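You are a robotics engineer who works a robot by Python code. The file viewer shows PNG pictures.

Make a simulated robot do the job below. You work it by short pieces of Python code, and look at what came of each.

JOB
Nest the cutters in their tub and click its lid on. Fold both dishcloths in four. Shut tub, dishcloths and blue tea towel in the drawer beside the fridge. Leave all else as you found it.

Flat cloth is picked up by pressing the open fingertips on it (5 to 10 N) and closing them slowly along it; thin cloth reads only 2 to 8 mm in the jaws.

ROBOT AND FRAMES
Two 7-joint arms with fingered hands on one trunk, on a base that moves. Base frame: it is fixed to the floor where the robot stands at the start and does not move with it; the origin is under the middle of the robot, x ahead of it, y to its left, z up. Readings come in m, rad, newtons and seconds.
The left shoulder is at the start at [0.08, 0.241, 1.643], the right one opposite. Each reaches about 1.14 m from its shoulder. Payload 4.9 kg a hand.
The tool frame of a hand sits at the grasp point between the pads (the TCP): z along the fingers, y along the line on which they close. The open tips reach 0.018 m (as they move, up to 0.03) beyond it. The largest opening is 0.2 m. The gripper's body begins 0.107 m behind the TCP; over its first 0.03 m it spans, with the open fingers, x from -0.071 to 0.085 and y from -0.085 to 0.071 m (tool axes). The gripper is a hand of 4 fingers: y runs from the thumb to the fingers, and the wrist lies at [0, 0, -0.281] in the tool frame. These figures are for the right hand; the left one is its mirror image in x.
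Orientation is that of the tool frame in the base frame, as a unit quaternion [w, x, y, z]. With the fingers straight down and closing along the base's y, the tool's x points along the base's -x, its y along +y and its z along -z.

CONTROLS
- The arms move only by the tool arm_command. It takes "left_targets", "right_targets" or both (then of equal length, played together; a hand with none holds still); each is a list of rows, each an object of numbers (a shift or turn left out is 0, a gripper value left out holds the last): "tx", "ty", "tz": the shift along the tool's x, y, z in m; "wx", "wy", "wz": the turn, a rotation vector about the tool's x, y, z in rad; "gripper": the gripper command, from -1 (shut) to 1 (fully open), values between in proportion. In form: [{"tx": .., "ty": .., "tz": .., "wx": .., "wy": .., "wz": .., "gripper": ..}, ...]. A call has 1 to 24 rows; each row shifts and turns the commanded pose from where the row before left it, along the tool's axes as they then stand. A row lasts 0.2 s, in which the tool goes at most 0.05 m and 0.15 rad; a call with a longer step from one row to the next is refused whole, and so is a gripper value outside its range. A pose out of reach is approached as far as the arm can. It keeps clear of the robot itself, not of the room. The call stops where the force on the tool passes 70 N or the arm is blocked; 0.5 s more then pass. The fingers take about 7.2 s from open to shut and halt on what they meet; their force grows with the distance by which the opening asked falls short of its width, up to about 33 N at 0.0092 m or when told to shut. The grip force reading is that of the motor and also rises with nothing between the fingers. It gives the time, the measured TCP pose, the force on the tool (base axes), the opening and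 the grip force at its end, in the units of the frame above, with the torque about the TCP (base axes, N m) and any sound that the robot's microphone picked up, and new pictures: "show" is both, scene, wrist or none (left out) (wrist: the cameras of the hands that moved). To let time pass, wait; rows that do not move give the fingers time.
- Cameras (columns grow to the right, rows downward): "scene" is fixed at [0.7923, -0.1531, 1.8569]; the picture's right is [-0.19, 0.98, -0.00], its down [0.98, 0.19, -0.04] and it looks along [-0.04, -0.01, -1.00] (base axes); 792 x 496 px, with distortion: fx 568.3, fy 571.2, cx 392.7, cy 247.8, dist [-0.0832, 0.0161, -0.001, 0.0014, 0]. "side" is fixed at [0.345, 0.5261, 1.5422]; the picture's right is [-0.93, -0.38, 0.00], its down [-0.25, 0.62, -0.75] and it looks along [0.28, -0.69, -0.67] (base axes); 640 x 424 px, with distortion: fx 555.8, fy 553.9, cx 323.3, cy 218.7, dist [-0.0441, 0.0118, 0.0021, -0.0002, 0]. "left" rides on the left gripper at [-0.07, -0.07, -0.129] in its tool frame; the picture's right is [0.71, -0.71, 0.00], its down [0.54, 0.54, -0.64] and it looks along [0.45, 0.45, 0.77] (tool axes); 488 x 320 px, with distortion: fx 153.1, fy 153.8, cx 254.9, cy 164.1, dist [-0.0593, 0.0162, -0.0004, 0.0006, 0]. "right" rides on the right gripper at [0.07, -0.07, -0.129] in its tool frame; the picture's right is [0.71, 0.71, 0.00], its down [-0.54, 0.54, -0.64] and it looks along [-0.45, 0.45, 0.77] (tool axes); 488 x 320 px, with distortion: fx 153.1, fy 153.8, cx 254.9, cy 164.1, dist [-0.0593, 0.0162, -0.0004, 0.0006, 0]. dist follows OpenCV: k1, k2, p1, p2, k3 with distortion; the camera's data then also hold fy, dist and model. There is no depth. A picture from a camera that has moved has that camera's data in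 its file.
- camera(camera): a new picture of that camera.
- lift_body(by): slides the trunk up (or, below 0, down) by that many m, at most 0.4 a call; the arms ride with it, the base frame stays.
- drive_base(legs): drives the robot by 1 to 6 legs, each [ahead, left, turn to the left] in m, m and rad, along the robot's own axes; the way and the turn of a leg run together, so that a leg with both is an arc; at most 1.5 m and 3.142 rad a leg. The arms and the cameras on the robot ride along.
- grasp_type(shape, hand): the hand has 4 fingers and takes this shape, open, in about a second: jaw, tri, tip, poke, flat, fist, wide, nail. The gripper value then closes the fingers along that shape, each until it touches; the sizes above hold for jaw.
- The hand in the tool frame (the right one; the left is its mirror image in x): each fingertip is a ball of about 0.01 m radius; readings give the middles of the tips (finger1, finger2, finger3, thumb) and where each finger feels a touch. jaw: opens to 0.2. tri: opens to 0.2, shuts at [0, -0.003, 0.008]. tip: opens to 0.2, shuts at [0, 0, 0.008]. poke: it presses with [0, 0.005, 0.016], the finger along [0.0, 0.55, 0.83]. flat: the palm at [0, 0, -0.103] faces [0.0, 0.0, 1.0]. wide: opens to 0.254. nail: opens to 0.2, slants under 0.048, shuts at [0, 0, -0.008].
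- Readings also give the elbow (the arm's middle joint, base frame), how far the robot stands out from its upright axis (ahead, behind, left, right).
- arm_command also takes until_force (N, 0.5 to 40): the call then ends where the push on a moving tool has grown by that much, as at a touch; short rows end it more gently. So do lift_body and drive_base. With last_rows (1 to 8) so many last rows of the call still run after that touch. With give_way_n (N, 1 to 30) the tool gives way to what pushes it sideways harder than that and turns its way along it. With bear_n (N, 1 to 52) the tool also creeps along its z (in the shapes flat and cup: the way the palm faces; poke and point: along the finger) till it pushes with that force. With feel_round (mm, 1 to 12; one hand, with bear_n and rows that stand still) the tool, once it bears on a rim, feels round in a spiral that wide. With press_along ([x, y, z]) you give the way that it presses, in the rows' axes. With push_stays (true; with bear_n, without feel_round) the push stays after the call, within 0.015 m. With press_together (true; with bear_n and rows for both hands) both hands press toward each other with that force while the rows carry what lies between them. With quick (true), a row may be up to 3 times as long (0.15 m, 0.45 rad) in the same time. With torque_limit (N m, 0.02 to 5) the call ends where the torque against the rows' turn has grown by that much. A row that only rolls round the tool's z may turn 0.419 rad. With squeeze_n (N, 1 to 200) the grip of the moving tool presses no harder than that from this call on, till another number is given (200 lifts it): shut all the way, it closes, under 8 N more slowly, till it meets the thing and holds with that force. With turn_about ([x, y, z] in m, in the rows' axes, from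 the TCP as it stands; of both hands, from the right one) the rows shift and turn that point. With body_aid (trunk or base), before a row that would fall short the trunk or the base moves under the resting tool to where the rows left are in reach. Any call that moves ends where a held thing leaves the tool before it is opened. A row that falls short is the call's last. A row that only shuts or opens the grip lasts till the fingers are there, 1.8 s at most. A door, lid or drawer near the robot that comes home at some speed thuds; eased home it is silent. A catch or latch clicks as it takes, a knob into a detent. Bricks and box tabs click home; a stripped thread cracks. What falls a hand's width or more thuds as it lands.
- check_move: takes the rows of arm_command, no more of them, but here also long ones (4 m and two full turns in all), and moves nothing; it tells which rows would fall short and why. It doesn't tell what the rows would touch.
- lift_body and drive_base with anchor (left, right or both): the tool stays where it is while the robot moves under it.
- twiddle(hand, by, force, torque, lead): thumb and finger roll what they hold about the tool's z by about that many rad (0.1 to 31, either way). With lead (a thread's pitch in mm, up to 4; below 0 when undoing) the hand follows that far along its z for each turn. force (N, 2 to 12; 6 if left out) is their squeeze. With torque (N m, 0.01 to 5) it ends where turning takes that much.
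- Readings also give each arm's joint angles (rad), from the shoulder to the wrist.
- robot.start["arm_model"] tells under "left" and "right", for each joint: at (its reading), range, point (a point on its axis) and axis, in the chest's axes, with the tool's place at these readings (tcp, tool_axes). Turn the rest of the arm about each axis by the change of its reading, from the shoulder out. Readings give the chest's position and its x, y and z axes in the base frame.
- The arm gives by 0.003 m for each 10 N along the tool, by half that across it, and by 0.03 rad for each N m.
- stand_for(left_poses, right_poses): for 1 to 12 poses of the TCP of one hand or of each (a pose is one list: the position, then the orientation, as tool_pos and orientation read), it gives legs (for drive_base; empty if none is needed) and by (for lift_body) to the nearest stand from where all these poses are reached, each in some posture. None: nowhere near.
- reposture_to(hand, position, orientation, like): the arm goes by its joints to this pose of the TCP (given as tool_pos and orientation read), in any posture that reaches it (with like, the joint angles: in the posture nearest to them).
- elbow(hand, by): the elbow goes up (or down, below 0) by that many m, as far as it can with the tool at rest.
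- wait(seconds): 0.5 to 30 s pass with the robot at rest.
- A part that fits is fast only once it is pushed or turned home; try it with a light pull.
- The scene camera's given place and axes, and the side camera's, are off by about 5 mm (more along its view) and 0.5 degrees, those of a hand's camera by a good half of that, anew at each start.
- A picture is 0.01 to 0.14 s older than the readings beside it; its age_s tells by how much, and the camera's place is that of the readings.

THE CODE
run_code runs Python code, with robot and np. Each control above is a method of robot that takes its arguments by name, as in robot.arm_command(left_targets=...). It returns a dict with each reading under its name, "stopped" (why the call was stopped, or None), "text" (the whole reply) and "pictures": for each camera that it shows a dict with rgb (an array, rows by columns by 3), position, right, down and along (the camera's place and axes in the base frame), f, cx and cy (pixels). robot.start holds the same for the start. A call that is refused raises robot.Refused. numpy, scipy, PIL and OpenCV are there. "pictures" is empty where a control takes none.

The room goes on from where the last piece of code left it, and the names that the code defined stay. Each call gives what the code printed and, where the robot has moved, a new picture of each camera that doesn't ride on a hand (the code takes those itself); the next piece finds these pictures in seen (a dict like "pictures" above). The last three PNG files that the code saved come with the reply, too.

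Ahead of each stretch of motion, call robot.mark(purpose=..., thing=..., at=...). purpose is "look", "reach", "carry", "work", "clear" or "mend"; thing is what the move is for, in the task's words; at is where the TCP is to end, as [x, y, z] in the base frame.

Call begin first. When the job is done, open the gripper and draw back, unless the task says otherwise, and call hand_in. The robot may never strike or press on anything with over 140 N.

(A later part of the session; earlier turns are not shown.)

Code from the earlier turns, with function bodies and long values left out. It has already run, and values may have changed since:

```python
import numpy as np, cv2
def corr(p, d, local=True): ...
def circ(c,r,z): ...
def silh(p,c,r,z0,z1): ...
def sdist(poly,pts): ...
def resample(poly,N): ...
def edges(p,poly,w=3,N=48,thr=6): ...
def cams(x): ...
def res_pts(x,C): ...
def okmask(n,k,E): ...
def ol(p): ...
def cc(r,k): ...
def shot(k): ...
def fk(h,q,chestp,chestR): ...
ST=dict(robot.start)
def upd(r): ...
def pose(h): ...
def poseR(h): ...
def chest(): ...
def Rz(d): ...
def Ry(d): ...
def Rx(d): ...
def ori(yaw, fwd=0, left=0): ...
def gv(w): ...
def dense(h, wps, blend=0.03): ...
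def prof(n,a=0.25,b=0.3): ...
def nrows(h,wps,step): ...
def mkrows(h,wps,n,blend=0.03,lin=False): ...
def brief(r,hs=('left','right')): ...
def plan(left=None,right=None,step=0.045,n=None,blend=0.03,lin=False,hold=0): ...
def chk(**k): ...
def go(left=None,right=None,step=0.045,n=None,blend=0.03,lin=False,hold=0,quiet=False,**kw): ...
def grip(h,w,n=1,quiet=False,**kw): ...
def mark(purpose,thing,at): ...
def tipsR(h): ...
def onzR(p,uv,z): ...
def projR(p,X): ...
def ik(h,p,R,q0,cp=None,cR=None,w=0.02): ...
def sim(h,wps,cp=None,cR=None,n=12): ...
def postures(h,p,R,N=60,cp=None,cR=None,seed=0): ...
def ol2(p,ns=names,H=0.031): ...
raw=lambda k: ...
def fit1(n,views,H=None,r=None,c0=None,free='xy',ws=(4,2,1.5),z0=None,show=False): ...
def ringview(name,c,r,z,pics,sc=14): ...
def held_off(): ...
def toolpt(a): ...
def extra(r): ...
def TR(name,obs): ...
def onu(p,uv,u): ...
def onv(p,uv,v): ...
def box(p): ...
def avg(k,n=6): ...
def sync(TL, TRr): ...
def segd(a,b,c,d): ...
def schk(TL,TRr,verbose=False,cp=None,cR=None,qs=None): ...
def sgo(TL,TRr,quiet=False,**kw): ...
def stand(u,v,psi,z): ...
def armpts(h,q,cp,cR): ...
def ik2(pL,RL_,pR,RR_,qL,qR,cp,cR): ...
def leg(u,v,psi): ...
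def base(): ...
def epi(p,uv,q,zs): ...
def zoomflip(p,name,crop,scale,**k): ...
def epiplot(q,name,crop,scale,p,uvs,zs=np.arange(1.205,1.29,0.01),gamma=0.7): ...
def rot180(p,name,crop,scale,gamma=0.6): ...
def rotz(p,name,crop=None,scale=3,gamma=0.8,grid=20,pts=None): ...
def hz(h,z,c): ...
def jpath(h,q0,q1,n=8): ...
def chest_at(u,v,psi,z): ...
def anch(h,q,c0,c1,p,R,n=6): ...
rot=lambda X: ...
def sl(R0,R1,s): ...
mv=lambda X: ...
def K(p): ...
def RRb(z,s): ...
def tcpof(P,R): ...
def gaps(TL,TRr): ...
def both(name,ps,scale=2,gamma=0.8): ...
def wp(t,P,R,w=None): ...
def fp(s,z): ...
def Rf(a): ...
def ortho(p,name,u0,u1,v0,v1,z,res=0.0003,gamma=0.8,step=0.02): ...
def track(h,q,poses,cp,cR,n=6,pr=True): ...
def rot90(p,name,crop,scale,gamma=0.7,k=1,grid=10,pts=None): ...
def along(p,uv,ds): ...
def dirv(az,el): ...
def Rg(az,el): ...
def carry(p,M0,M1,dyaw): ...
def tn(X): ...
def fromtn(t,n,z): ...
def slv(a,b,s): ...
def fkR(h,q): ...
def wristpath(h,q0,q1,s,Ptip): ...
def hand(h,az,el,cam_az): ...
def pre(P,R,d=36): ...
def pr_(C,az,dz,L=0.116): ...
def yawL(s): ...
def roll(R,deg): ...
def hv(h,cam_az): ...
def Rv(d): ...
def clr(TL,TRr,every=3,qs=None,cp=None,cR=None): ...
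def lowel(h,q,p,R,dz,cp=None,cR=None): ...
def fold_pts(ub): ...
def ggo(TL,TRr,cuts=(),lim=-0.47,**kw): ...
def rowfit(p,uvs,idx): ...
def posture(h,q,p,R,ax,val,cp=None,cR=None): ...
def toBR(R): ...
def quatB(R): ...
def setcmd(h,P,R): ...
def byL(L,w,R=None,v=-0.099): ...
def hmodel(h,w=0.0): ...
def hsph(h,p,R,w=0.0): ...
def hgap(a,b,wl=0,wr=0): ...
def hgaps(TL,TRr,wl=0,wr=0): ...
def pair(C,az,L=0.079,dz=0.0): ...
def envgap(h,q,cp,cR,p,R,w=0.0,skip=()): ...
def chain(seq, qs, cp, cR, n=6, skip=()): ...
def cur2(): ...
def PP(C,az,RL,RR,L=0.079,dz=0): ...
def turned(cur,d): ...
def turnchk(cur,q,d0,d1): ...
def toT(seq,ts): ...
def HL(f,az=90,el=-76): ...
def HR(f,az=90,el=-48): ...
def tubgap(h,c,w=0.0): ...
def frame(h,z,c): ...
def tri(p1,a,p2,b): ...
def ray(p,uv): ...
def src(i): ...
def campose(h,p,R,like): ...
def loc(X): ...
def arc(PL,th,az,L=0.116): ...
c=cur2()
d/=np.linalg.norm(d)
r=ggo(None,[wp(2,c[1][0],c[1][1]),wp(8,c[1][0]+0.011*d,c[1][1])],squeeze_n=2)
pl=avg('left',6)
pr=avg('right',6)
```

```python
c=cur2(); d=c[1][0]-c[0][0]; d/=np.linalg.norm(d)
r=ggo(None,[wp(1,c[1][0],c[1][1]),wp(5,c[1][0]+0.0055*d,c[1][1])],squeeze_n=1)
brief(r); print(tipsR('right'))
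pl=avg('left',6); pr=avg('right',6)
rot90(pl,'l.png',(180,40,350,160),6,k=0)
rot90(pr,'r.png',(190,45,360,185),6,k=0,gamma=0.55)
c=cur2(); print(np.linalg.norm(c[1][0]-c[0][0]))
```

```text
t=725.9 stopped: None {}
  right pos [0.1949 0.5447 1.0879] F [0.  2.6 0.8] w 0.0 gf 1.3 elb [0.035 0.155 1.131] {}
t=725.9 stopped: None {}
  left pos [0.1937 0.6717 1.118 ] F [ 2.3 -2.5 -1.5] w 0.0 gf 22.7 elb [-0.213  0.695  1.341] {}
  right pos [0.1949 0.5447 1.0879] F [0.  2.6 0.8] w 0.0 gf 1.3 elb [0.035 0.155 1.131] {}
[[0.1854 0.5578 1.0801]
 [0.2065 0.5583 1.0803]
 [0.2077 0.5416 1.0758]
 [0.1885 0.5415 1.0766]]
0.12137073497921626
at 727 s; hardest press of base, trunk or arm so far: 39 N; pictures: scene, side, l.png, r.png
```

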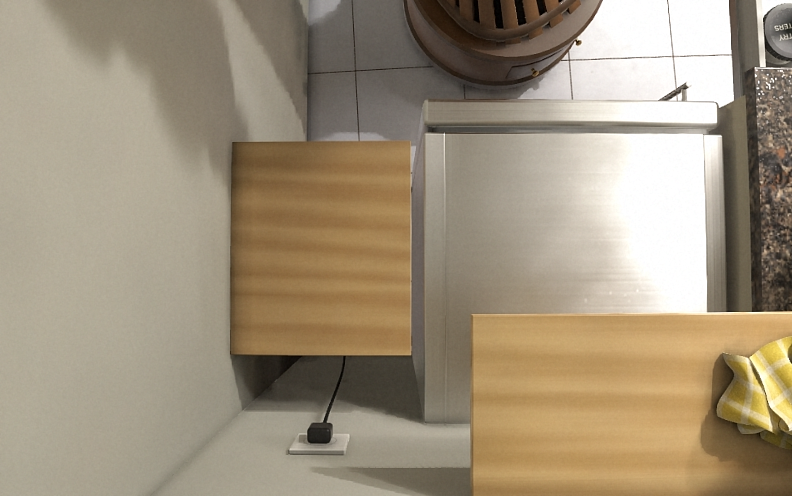

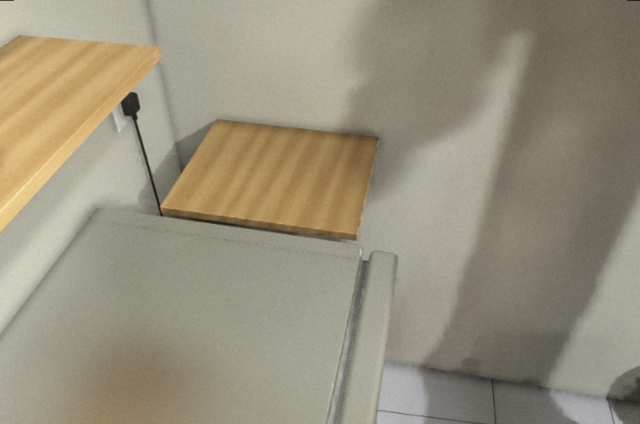

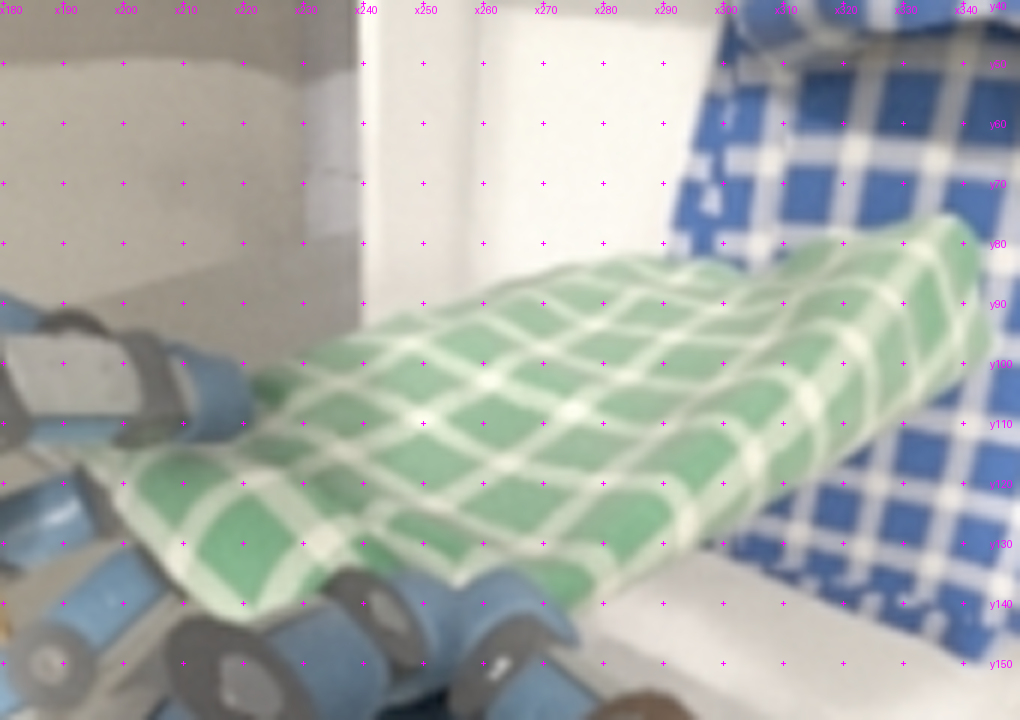

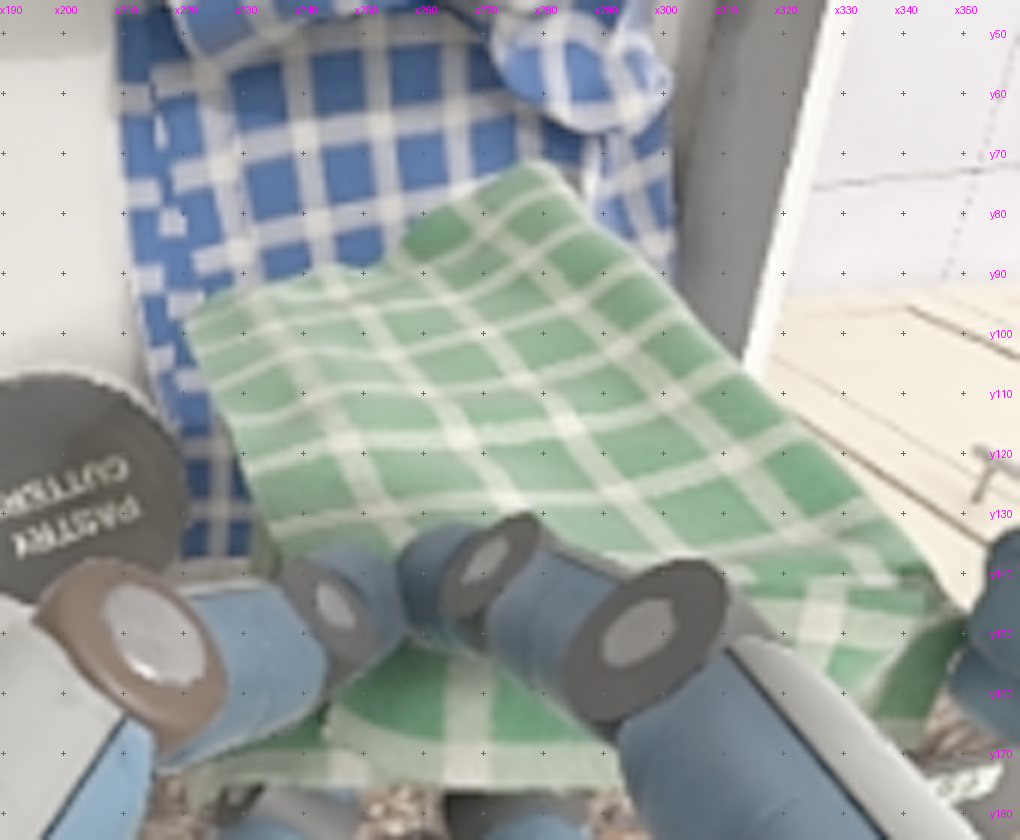

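```python
r=upd(robot.arm_command(right_targets=[dict(gripper=-1)],squeeze_n=18)); brief(r)
c=cur2(); d=c[1][0]-c[0][0]; d/=np.linalg.norm(d)
r=ggo(None,[wp(2,c[1][0]-0.003*d,c[1][1])]); brief(r)
pl=avg('left',8); pr=avg('right',8)
rot90(pl,'l.png',(180,55,360,155),6,k=0)
rot90(pr,'r.png',(200,55,370,185),6,k=0,gamma=0.6)
c=cur2(); print(c[0][0],c[1][0],np.linalg.norm(c[1][0]-c[0][0]))
```

```text
t=728.0 stopped: None {}
  left pos [0.1938 0.6714 1.1179] F [ 2.2 -4.  -1.6] w 0.0 gf 22.6 elb [-0.213  0.695  1.341] {}
  right pos [0.1947 0.5451 1.088 ] F [0.  4.3 0.9] w 0.0 gf 18.5 elb [0.035 0.155 1.131] {}
t=729.4 stopped: None {}
  right pos [0.1946 0.5472 1.0882] F [-0.1  2.6  0.7] w 0.0 gf 17.8 elb [0.031 0.158 1.134] {}
t=729.4 stopped: None {}
  left pos [0.1944 0.6719 1.118 ] F [ 1.  -2.8 -1.9] w 0.0 gf 22.0 elb [-0.213  0.695  1.341] {}
  right pos [0.1946 0.5472 1.0882] F [-0.1  2.6  0.7] w 0.0 gf 17.8 elb [0.031 0.158 1.134] {}
[0.1951 0.6648 1.1096] [0.1947 0.5501 1.0776] 0.11906580983944011
at 730 s; hardest press of base, trunk or arm so far: 39 N; pictures: scene, side, l.png, r.png
```

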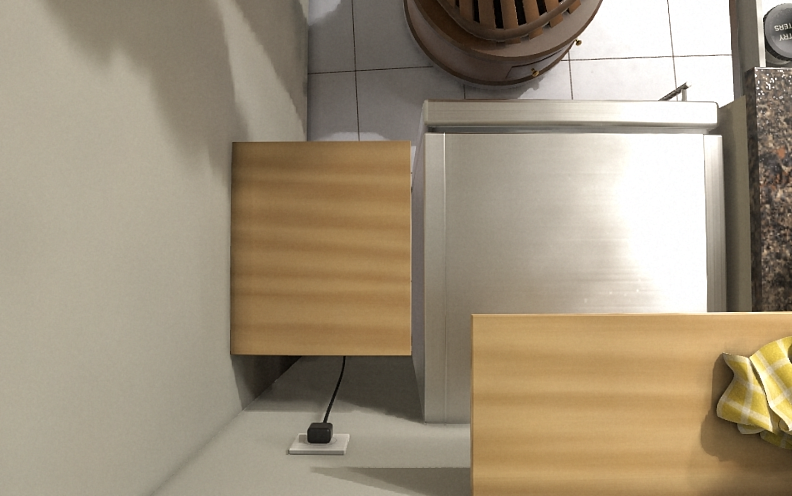

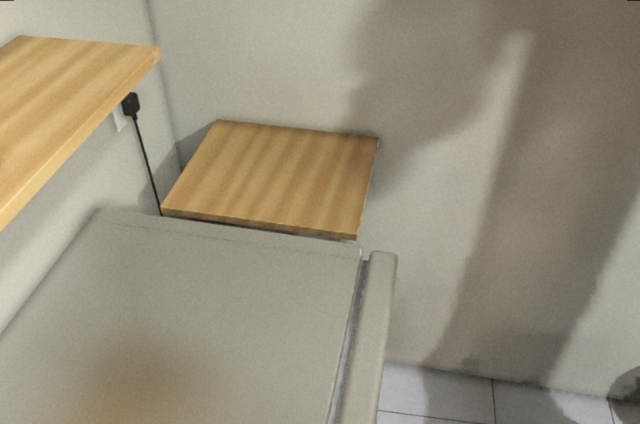

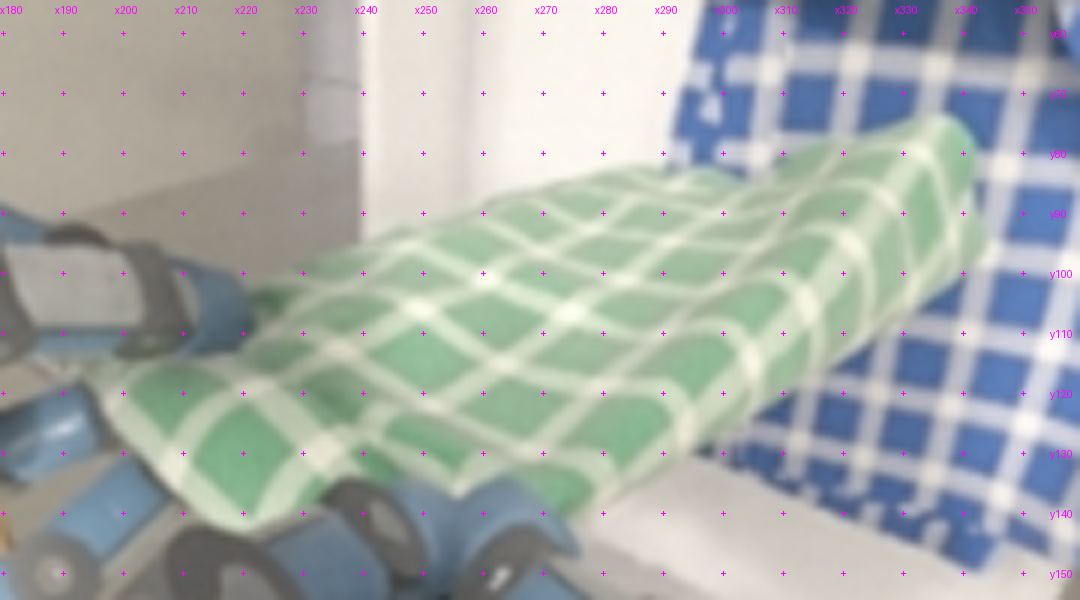

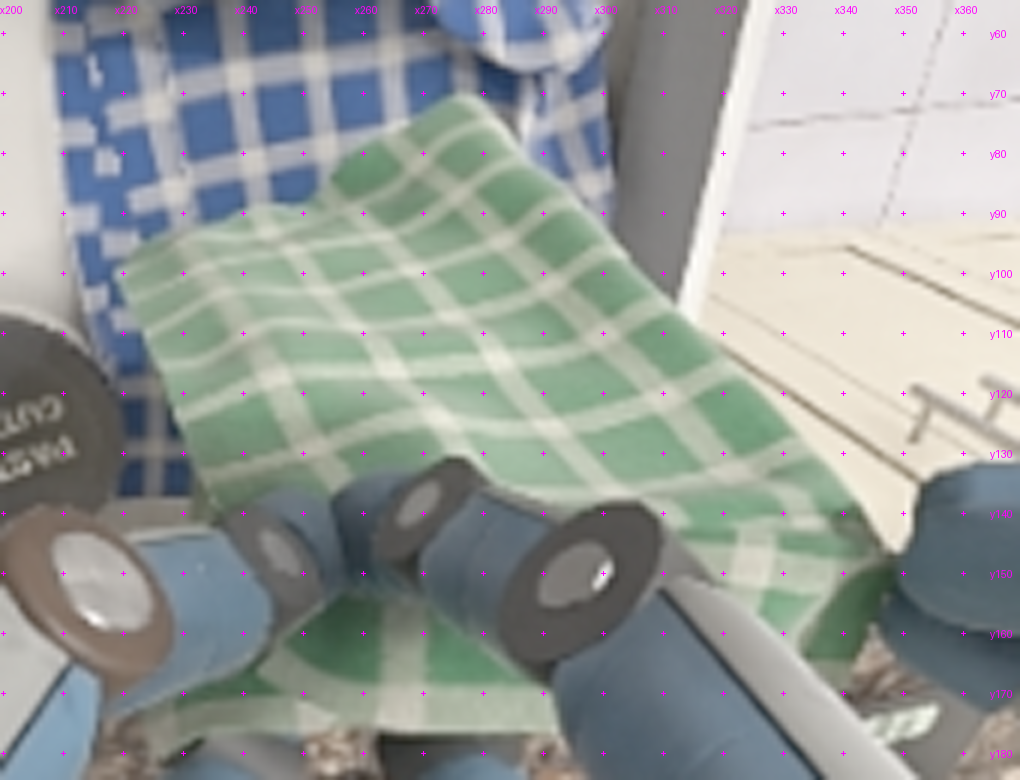

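```python
qs={h:np.array(ST[h+'_joint angles']) for h in ('left','right')}
c0=cur2(); RR0=c0[1][1]; RL0=c0[0][1]
def P2(u,z,az,vc=0.607,dz=0.031,L=0.118): return pair((u,vc,z),az,L,dz)
def LH(f,el,az=-86,cam=None):
    R_=frame('left',dirv(az,el),dirv(az-90 if cam is None else cam,0)); return Rv(f)@R_
def RH_(f,el,az=88): return Rv(f)@hand('right',az,el,180)
def S(p,RL,RR): return ((p[0],RL),(p[1],RR))
seqA=[c0,S(P2(0.176,1.02,81),Rz(-9)@LH(0,-52),Rz(-9)@RH_(0,-75)),
      S(P2(0.215,0.982,83),Rz(-6)@LH(5,-54),Rz(-6)@RH_(6,-75)),
      S(P2(0.275,0.925,88),LH(14,-57),RH_(15,-75))]
seqB=[seqA[-1],S(P2(0.325,0.862,90),LH(22,-60),RH_(24,-74)),
      (((0.285,0.665,0.862),LH(18,-62,cam=150)),((0.298,0.551,0.838),RH_(28,-74))),
      (((0.245,0.665,0.838),LH(12,-65,cam=125)),((0.267,0.551,0.824),RH_(32,-74))),
      (((0.213,0.665,0.815),LH(8,-68,cam=108)),((0.24,0.551,0.812),RH_(35,-74)))]
seqB=[tuple((np.array(P,float),R) for P,R in s) for s in seqB]
q1=chain(seqA,qs,*chest(),skip=('tub',)); q2=chain(seqB,q1,*chest(),skip=('tub',))
print([tubgap('right',s[1]) for s in seqB],[round(float(np.linalg.norm(s[0][0]-s[1][0])),3) for s in seqB])
TL,TRr=toT(seqA[1:],(8,13,21)); print(gaps(TL,TRr)); schk(TL,TRr)
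```

```text
[0.19 0.61 1.09] hg 0.066 | l [ 1.   1.2 -1.5  1.4  1.9 -1.7 -0.9] e0.00 el[-0.21  0.7   1.34] (0.257, 'dfront') | r [-1.1  0.6  0.6  1.7 -0.2 -2.   0.3] e0.00 el[0.03 0.16 1.13] (0.21, 'cam')
[0.18 0.61 1.02] hg 0.064 | l [ 1.   1.2 -1.6  1.3  1.8 -1.7 -1.1] e0.00 el[-0.18  0.69  1.32] (0.193, 'dfront') | r [-1.2  0.5  0.6  1.7 -0.3 -1.9  0.6] e0.00 el[0.01 0.13 1.11] (0.16, 'dfront')
[0.22 0.61 0.98] hg 0.064 | l [ 0.9  1.2 -1.6  1.2  1.8 -1.6 -1.2] e0.00 el[-0.17  0.68  1.3 ] (0.16, 'dside2') | r [-1.2  0.5  0.6  1.6 -0.3 -1.7  0.5] e0.00 el[0.03 0.12 1.1 ] (0.159, 'dfront')
[0.28 0.61 0.92] hg 0.063 | l [ 0.9  1.1 -1.5  1.2  1.7 -1.4 -1.2] e0.00 el[-0.17  0.66  1.26] (0.096, 'counter') | r [-1.1  0.4  0.5  1.5 -0.4 -1.5  0.3] e0.00 el[0.05 0.1  1.09] (0.094, 'counter')
[0.28 0.61 0.92] hg 0.063 | l [ 0.9  1.1 -1.5  1.2  1.7 -1.4 -1.2] e0.00 el[-0.17  0.66  1.26] (0.096, 'counter') | r [-1.1  0.4  0.5  1.5 -0.4 -1.5  0.3] e0.00 el[0.05 0.1  1.09] (0.094, 'counter')
[0.32 0.61 0.86] hg 0.063 | l [ 0.8  1.  -1.5  1.1  1.7 -1.2 -1.4] e0.00 el[-0.14  0.64  1.23] (0.034, 'counter') | r [-1.1  0.4  0.5  1.4 -0.5 -1.3  0.4] e0.00 el[0.06 0.08 1.08] (0.036, 'counter')
[0.29 0.61 0.85] hg 0.055 | l [ 0.9  1.  -1.6  1.1  1.6 -1.2 -1.8] e0.00 el[-0.17  0.64  1.22] (0.034, 'dside2') | r [-1.1  0.4  0.5  1.4 -0.5 -1.3  0.5] e0.00 el[0.05 0.07 1.08] (0.041, 'counter')
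[0.26 0.61 0.83] hg 0.054 | l [ 1.   1.  -1.7  1.2  1.5 -1.2 -2.2] e0.00 el[-0.18  0.64  1.22] (0.025, 'dside2') | r [-1.2  0.3  0.4  1.3 -0.6 -1.2  0.6] e0.00 el[0.04 0.06 1.07] (0.043, 'dfront')
[0.23 0.61 0.81] hg 0.051 | l [ 1.   1.  -1.7  1.3  1.5 -1.2 -2.4] e0.00 el[-0.2   0.64  1.22] (0.023, 'dside2') | r [-1.2  0.3  0.4  1.3 -0.7 -1.2  0.7] e0.00 el[0.03 0.06 1.07] (0.012, 'dfront')
[0.077, 0.018, 0.008, 0.008, 0.009] [0.118, 0.118, 0.117, 0.117, 0.117]
[0.119, 0.119, 0.118, 0.118, 0.118, 0.118, 0.118, 0.118, 0.118, 0.118, 0.118, 0.118, 0.118, 0.118, 0.118, 0.118, 0.118, 0.118, 0.118, 0.118, 0.118]
left 21 max step 0.013 0.033
right 21 max step 0.014 0.031
min hand gap 0.164
['every row is in reach']
at 730 s; hardest press of base, trunk or arm so far: 39 N; pictures: scene, side
```

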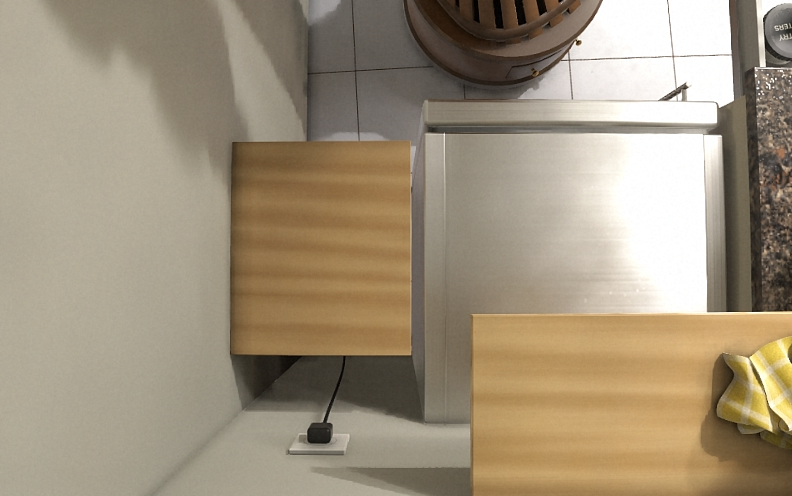

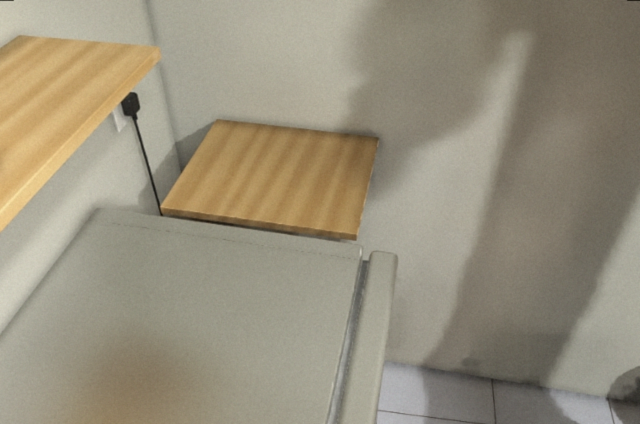

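```python
vc=0.611
seqA=[c0,S(P2(0.166,1.045,81,vc),Rz(-9)@LH(0,-52),Rz(-9)@RH_(0,-75)),
      S(P2(0.19,1.002,82,vc),Rz(-8)@LH(2,-53),Rz(-8)@RH_(3,-75)),
      S(P2(0.228,0.968,85,vc),Rz(-4)@LH(7,-55),Rz(-4)@RH_(8,-75)),
      S(P2(0.275,0.925,88,vc),LH(14,-57),RH_(15,-75))]
TL,TRr=toT(seqA[1:],(7,13,18,24)); print(gaps(TL,TRr)); schk(TL,TRr)
mark('work','green dishcloth',TRr[-1][1])
r=ggo(TL,TRr)
pl=avg('left',8); pr=avg('right',8)
rot90(pl,'l.png',(190,20,380,170),5.5,k=0)
rot90(pr,'r.png',(180,30,370,185),5.5,k=0,gamma=0.6)
```

```text
[0.119, 0.119, 0.118, 0.118, 0.118, 0.118, 0.118, 0.118, 0.118, 0.118, 0.118, 0.118, 0.118, 0.118, 0.118, 0.118, 0.118, 0.118, 0.118, 0.118, 0.118, 0.118, 0.118, 0.118]
left 24 max step 0.013 0.036
right 24 max step 0.014 0.033
min hand gap 0.164
['every row is in reach']
t=735.0 stopped: None {}
  left pos [0.274  0.6743 0.9488] F [ 0.5 -2.8 -3. ] w 0.0 gf 22.2 elb [-0.166  0.654  1.258] {}
  right pos [0.2702 0.5507 0.9203] F [ 0.1  2.4 -0.3] w 0.0 gf 18.2 elb [0.053 0.096 1.091] {}
at 735 s; hardest press of base, trunk or arm so far: 39 N; pictures: scene, side, l.png, r.png
```

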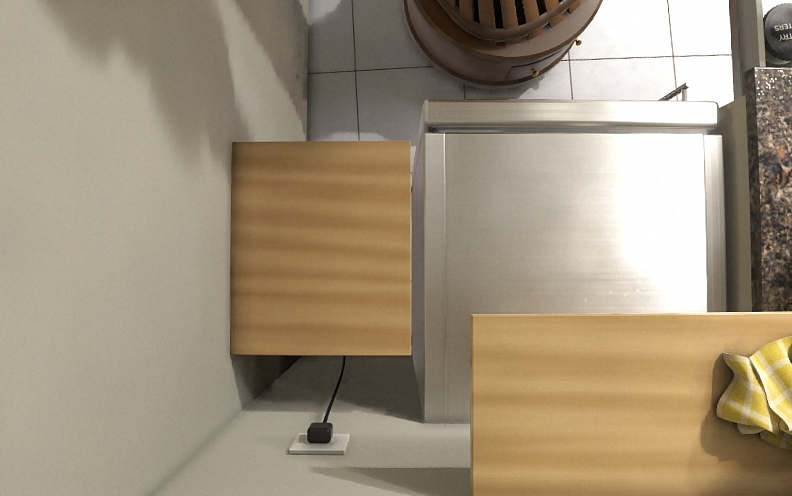

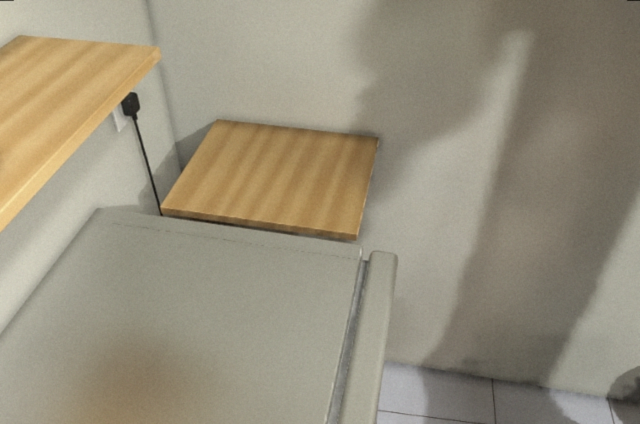

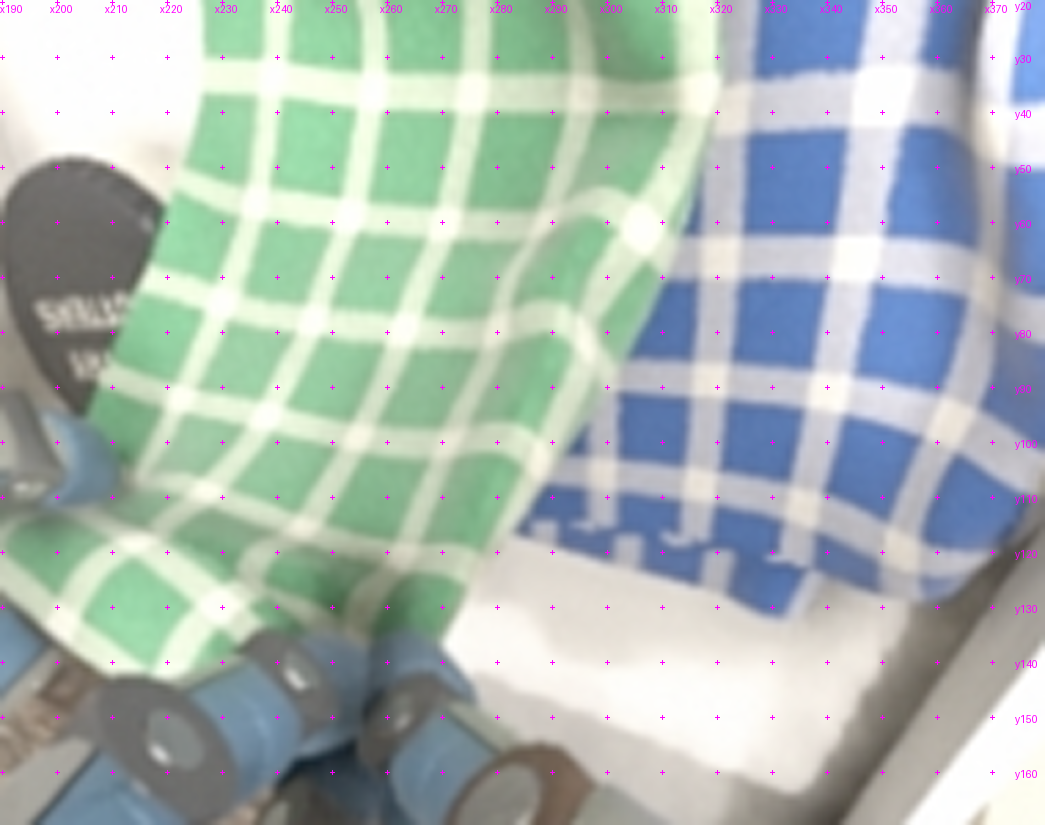

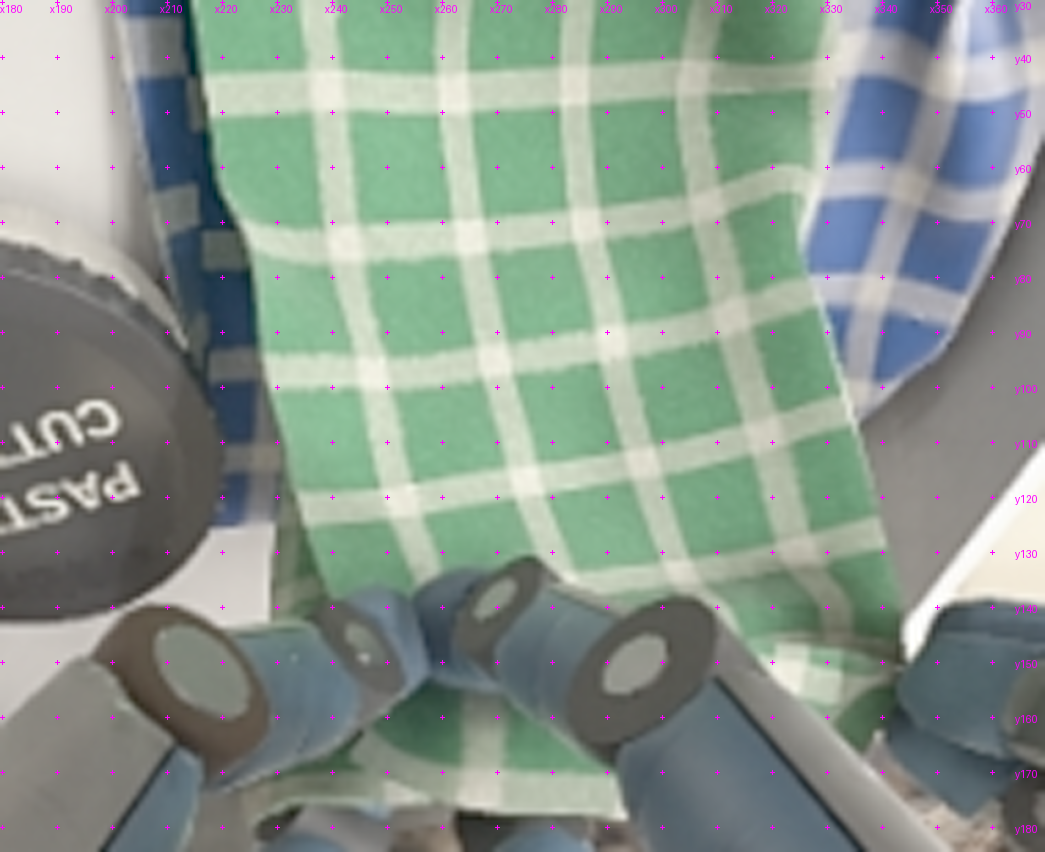

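```python
rot90(pl,'l.png',(190,0,380,110),5.5,k=0)
rot90(pr,'r.png',(180,0,370,110),5.5,k=0,gamma=0.7)
for n,a,b in (('k8 a',(257.5,36),(262,46)),('k8 b',(253,59),(264.5,73)),('k8 c',(246.5,77),(269,95)),('k8 d',(238,95),(275,117)),('k6 a',(295,37),(305,44)),('k9 a',(238.5,35),(239,46))):
    print(n,tri(pl,a,pr,b))
```

```text
k8 a (array([0.2108, 0.5865, 0.7998]), 0.0027)
k8 b (array([0.2352, 0.5877, 0.817 ]), 0.0019)
k8 c (array([0.2523, 0.5892, 0.8397]), 0.0011)
k8 d (array([0.2666, 0.5908, 0.8668]), 0.0012)
k6 a (array([0.2078, 0.6441, 0.8012]), 0.0023)
k9 a (array([0.2094, 0.5568, 0.8055]), 0.0037)
at 735 s; hardest press of base, trunk or arm so far: 39 N; pictures: l.png, r.png
```

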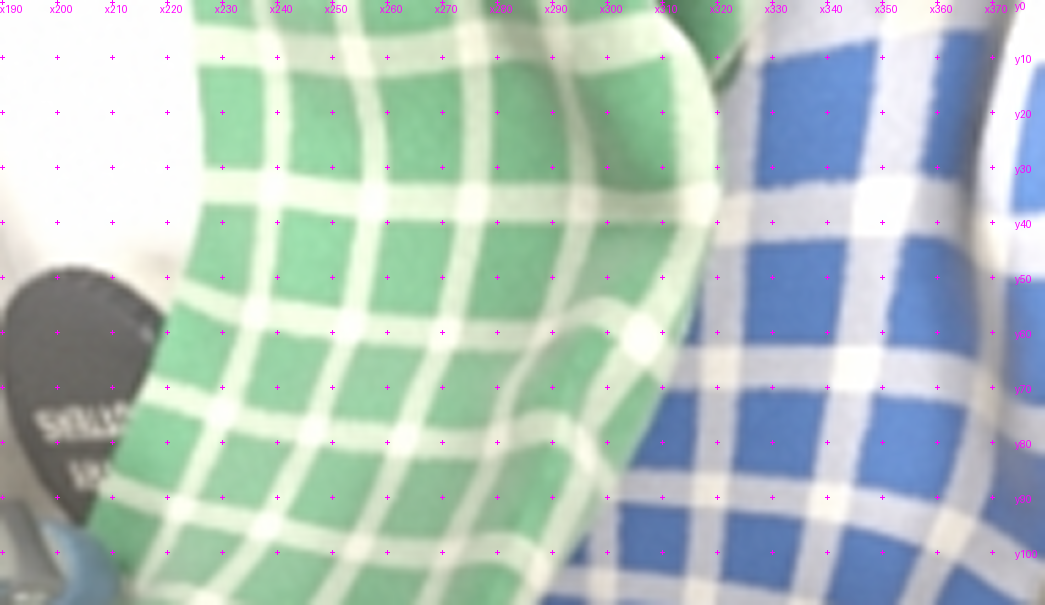

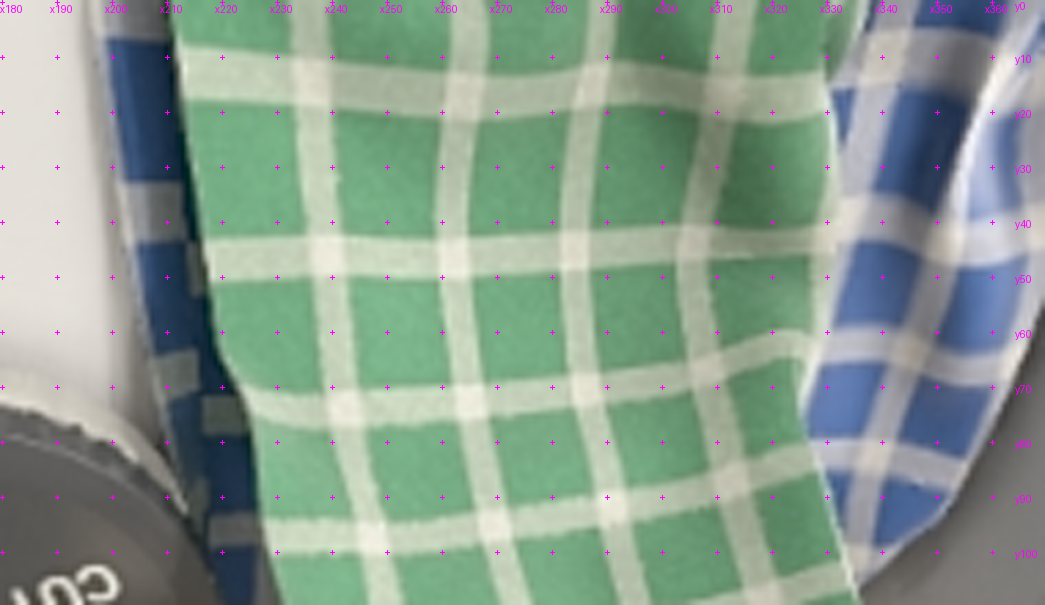

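```python
qs={h:np.array(ST[h+'_joint angles']) for h in ('left','right')}
seq=[cur2(),S(P2(0.315,0.925,89,vc),LH(-10,-60),RH_(-14,-75))]
q1=chain(seq,qs,*chest(),skip=('tub',))
TL,TRr=toT(seq[1:],(8,)); schk(TL,TRr)
```

```text
[0.27 0.61 0.92] hg 0.064 | l [ 0.9  1.  -1.5  1.2  1.7 -1.4 -1.2] e0.00 el[-0.16  0.66  1.26] (0.096, 'counter') | r [-1.1  0.4  0.5  1.5 -0.3 -1.5  0.3] e0.00 el[0.05 0.1  1.09] (0.094, 'counter')
[0.32 0.61 0.92] hg 0.059 | l [ 0.5  1.2 -1.5  0.7  1.7 -1.6 -1.1] e0.00 el[-0.    0.63  1.31] (0.055, 'counter') | r [-0.9  0.6  0.7  1.3 -0.  -1.7  0.1] e0.00 el[0.11 0.16 1.14] (0.035, 'counter')
left 8 max step 0.008 0.078
right 8 max step 0.009 0.092
min hand gap 0.162
['every row is in reach']
at 735 s; hardest press of base, trunk or arm so far: 39 N; pictures: scene, side
```

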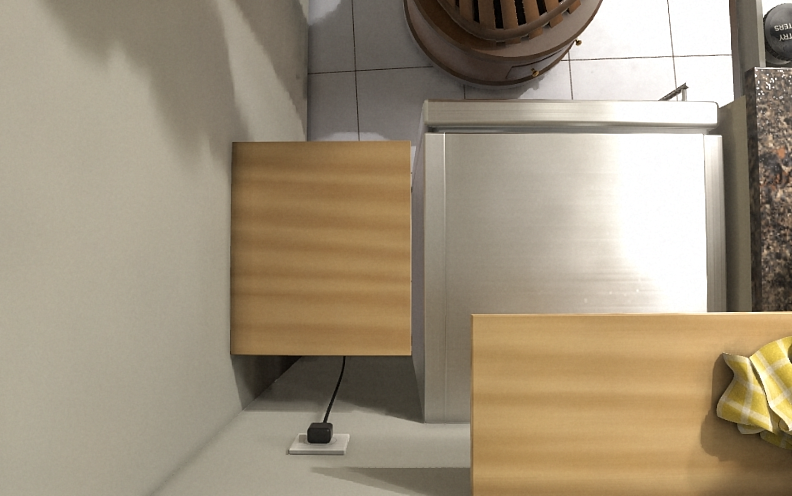

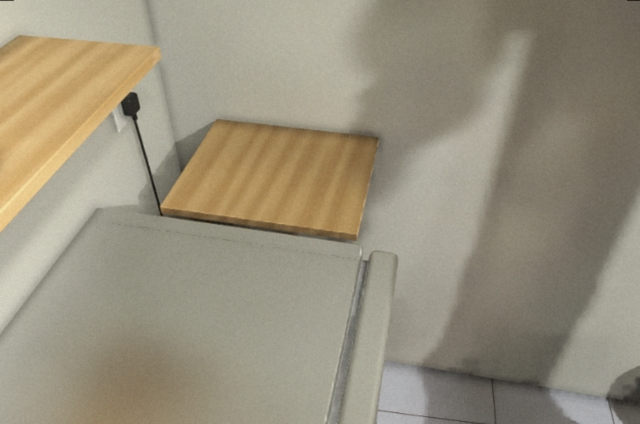

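```python
mark('work','green dishcloth',TRr[-1][1])
r=ggo(TL,TRr)
pl=avg('left',8); pr=avg('right',8)
rot90(pl,'l.png',(190,0,380,150),5.5,k=0)
rot90(pr,'r.png',(180,0,370,150),5.5,k=0,gamma=0.7)
```

```text
t=737.3 stopped: None {}
  left pos [0.3181 0.6742 0.9497] F [ 1.3 -4.8 -2. ] w 0.0 gf 21.9 elb [-0.009  0.631  1.314] {}
  right pos [0.3163 0.5512 0.9206] F [0.3 3.3 0. ] w 0.0 gf 18.2 elb [0.108 0.159 1.136] {}
at 737 s; hardest press of base, trunk or arm so far: 39 N; pictures: scene, side, l.png, r.png
```

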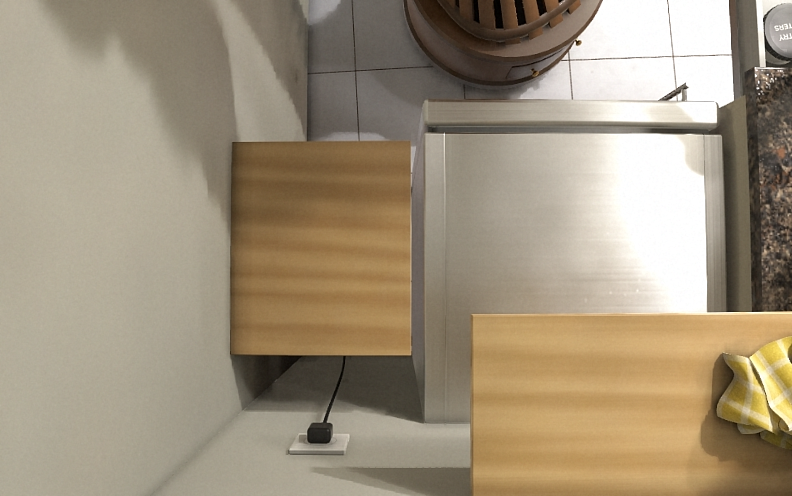

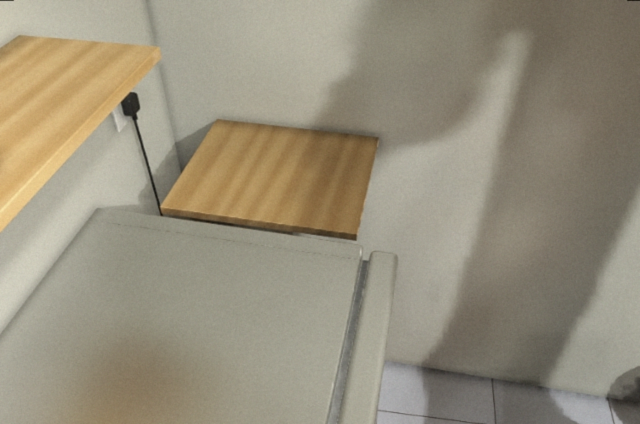

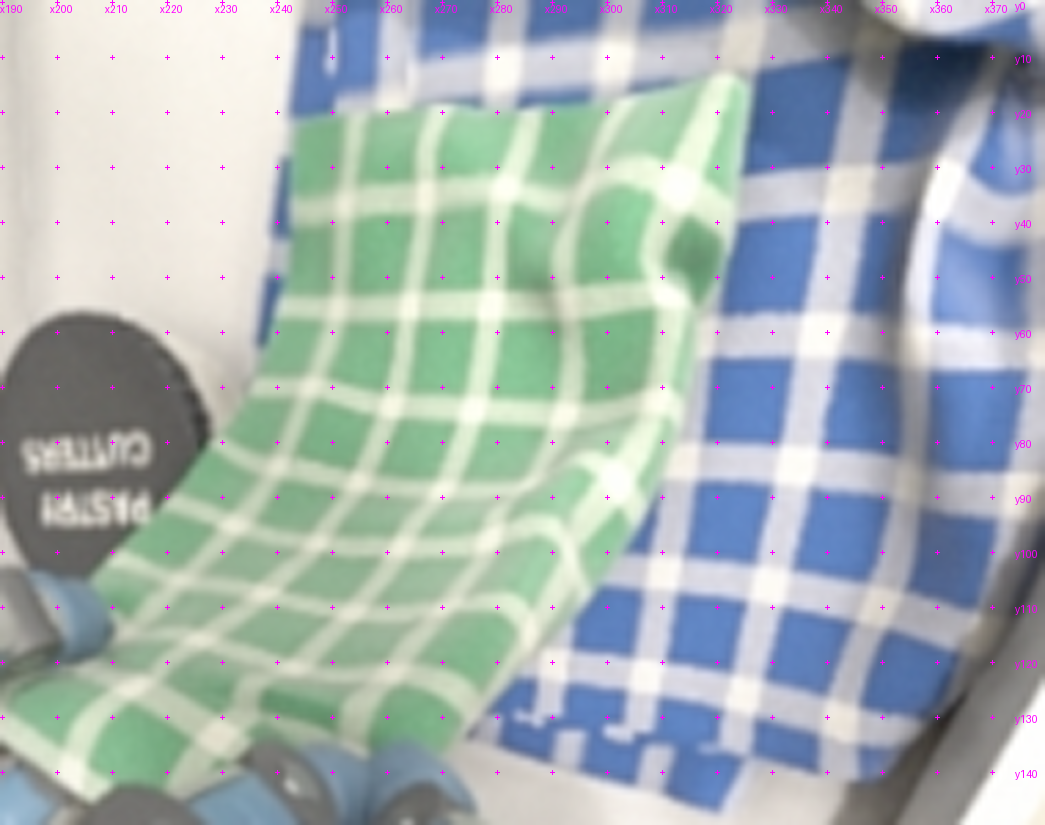

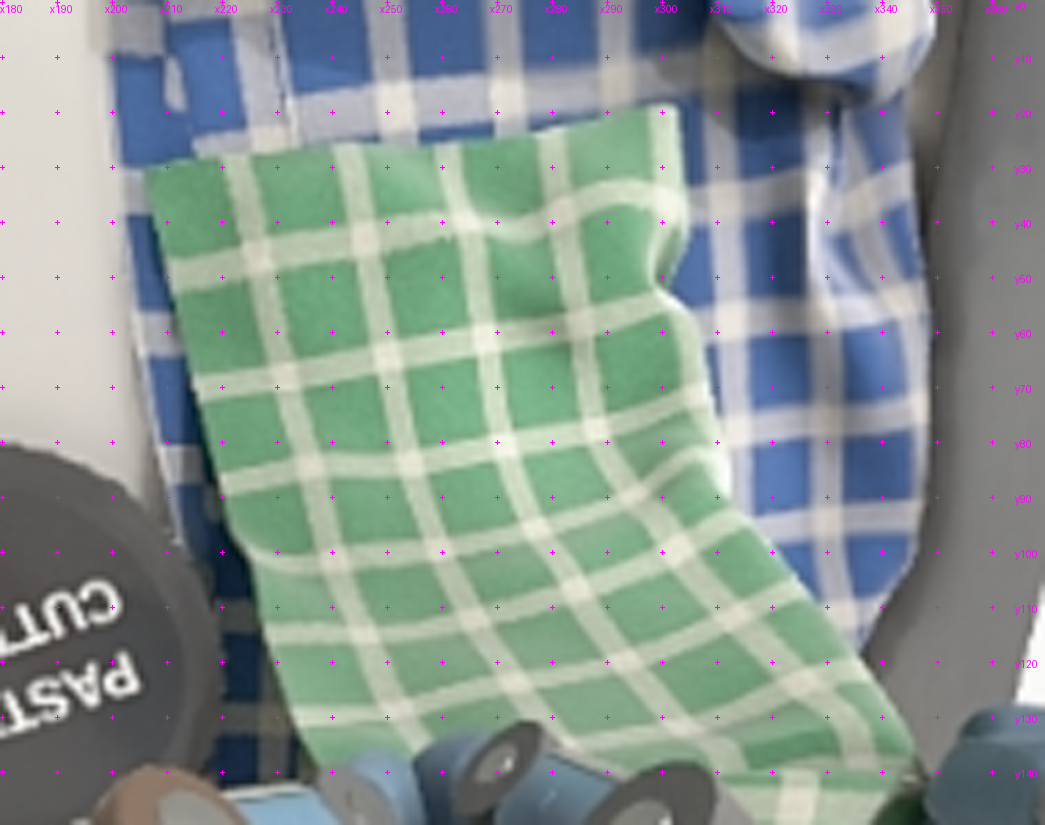

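```python
for n,a,b in (('C',(243,21),(205.5,30)),('k9c10',(254,20),(222,27.5)),('k8c10',(269.5,18.5),(242,26)),('k7c10',(286,19),(260,26)),('k6c10',(303,17.5),(279,23.5)),('k5c10',(321,13),(299,18.5)),
  ('k9c9',(252,36.5),(226,46)),('k8c9',(266.5,35),(245.5,43)),('k7c9',(282,34),(264,39.5)),('k6c9',(297,33),(282,37.5)),('k5c9',(313,33),(301,36)),
  ('k9c8',(251,55),(231,67)),('k8c8',(264.5,54.5),(250,64)),('k7c8',(278.5,54),(268,61)),('k6c8',(292,54),(284.5,58)),
  ('k9c7',(247,71),(236,84)),('k8c7',(260.5,73),(254,83)),('k7c7',(276,74),(271.5,81)),('k6c7',(292,74.5),(288,78)),('k8c6',(254,87),(260,99)),('k8c5',(246,98),(267,111)),('k8c4',(237,107),(273,124))):
    print(n,tri(pl,a,pr,b))
for uv in ((250,19),(290,13)): print(np.round(onzR(pr,uv,0.773),3))
print('towel pt',tri(pl,(330,108),pr,(329,76)),tri(pl,(338,60),pr,(329,57)))
```

```text
C (array([0.1718, 0.5245, 0.777 ]), 0.0022)
k9c10 (array([0.1699, 0.5485, 0.7792]), 0.0029)
k8c10 (array([0.1676, 0.5783, 0.7798]), 0.0019)
k7c10 (array([0.1668, 0.6067, 0.7784]), 0.0019)
k6c10 (array([0.1651, 0.6355, 0.7842]), 0.0023)
k5c10 (array([0.1621, 0.6627, 0.796 ]), 0.0026)
k9c9 (array([0.1935, 0.5509, 0.7834]), 0.003)
k8c9 (array([0.1903, 0.5805, 0.786 ]), 0.0023)
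k7c9 (array([0.1871, 0.6091, 0.7889]), 0.0032)
k6c9 (array([0.1857, 0.6356, 0.7958]), 0.0026)
k5c9 (array([0.1859, 0.6618, 0.8062]), 0.0024)
k9c8 (array([0.2214, 0.5548, 0.7858]), 0.0028)
k8c8 (array([0.2184, 0.5845, 0.7901]), 0.0019)
k7c8 (array([0.2155, 0.6125, 0.7953]), 0.0014)
k6c8 (array([0.2131, 0.6374, 0.802 ]), 0.002)
k9c7 (array([0.2469, 0.5582, 0.7989]), 0.0044)
k8c7 (array([0.2465, 0.5869, 0.7994]), 0.0032)
k7c7 (array([0.2443, 0.6165, 0.7991]), 0.0016)
k6c7 (array([0.2408, 0.6448, 0.8008]), 0.0009)
k8c6 (array([0.269 , 0.5895, 0.8206]), 0.0022)
k8c5 (array([0.2843, 0.5917, 0.8464]), 0.003)
k8c4 (array([0.2969, 0.5915, 0.87  ]), 0.0007)
[0.156 0.593 0.773]
[0.147 0.659 0.773]
towel pt (array([0.2566, 0.7157, 0.8184]), 0.0337) (array([0.2139, 0.7067, 0.8176]), 0.0007)
at 737 s; hardest press of base, trunk or arm so far: 39 N; pictures: none, as the robot has not moved
```

```python
qs={h:np.array(ST[h+'_joint angles']) for h in ('left','right')}
seqB=[cur2(),S(P2(0.326,0.895,90,vc),LH(8,-60),RH_(8,-75)),S(P2(0.328,0.858,90,vc),LH(20,-60),RH_(22,-75))]
q2=chain(seqB,qs,*chest(),skip=('tub',)); print([tubgap('right',s[1]) for s in seqB])
TL,TRr=toT(seqB[1:],(5,11)); schk(TL,TRr); print(gaps(TL,TRr))
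mark('work','green dishcloth',TRr[-1][1])
r=ggo(TL,TRr)
pl=avg('left',8); pr=avg('right',8)
rot90(pl,'l.png',(170,0,380,170),5,k=0)
rot90(pr,'r.png',(170,0,380,190),5,k=0,gamma=0.7)
```

```text
[0.32 0.61 0.93] hg 0.060 | l [ 0.5  1.2 -1.5  0.7  1.7 -1.6 -1.1] e0.00 el[-0.    0.63  1.31] (0.054, 'counter') | r [-0.9  0.6  0.7  1.3 -0.  -1.7  0.1] e0.00 el[0.11 0.17 1.14] (0.036, 'counter')
[0.33 0.61 0.9 ] hg 0.060 | l [ 0.7  1.1 -1.5  1.   1.7 -1.4 -1.2] e0.00 el[-0.08  0.65  1.27] (0.038, 'counter') | r [-1.   0.5  0.6  1.4 -0.3 -1.5  0.2] e0.00 el[0.08 0.12 1.1 ] (0.027, 'counter')
[0.33 0.61 0.86] hg 0.061 | l [ 0.8  1.  -1.5  1.   1.7 -1.3 -1.4] e0.00 el[-0.12  0.64  1.23] (0.029, 'counter') | r [-1.   0.4  0.5  1.3 -0.4 -1.3  0.3] e0.00 el[0.06 0.09 1.09] (0.026, 'counter')
[0.081, 0.053, 0.017]
left 11 max step 0.008 0.082
right 11 max step 0.008 0.099
min hand gap 0.162
['every row is in reach']
[0.118, 0.118, 0.118, 0.118, 0.118, 0.118, 0.118, 0.118, 0.118, 0.118, 0.118]
t=740.1 stopped: None {}
  left pos [0.3234 0.674  0.8833] F [ 1.3 -3.9 -0.6] w 0.0 gf 22.2 elb [-0.127  0.635  1.236] {}
  right pos [0.3242 0.5514 0.8517] F [-0.8  4.2  0.5] w 0.0 gf 18.3 elb [0.067 0.087 1.086] {}
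at 740 s; hardest press of base, trunk or arm so far: 39 N; pictures: scene, side, l.png, r.png
```

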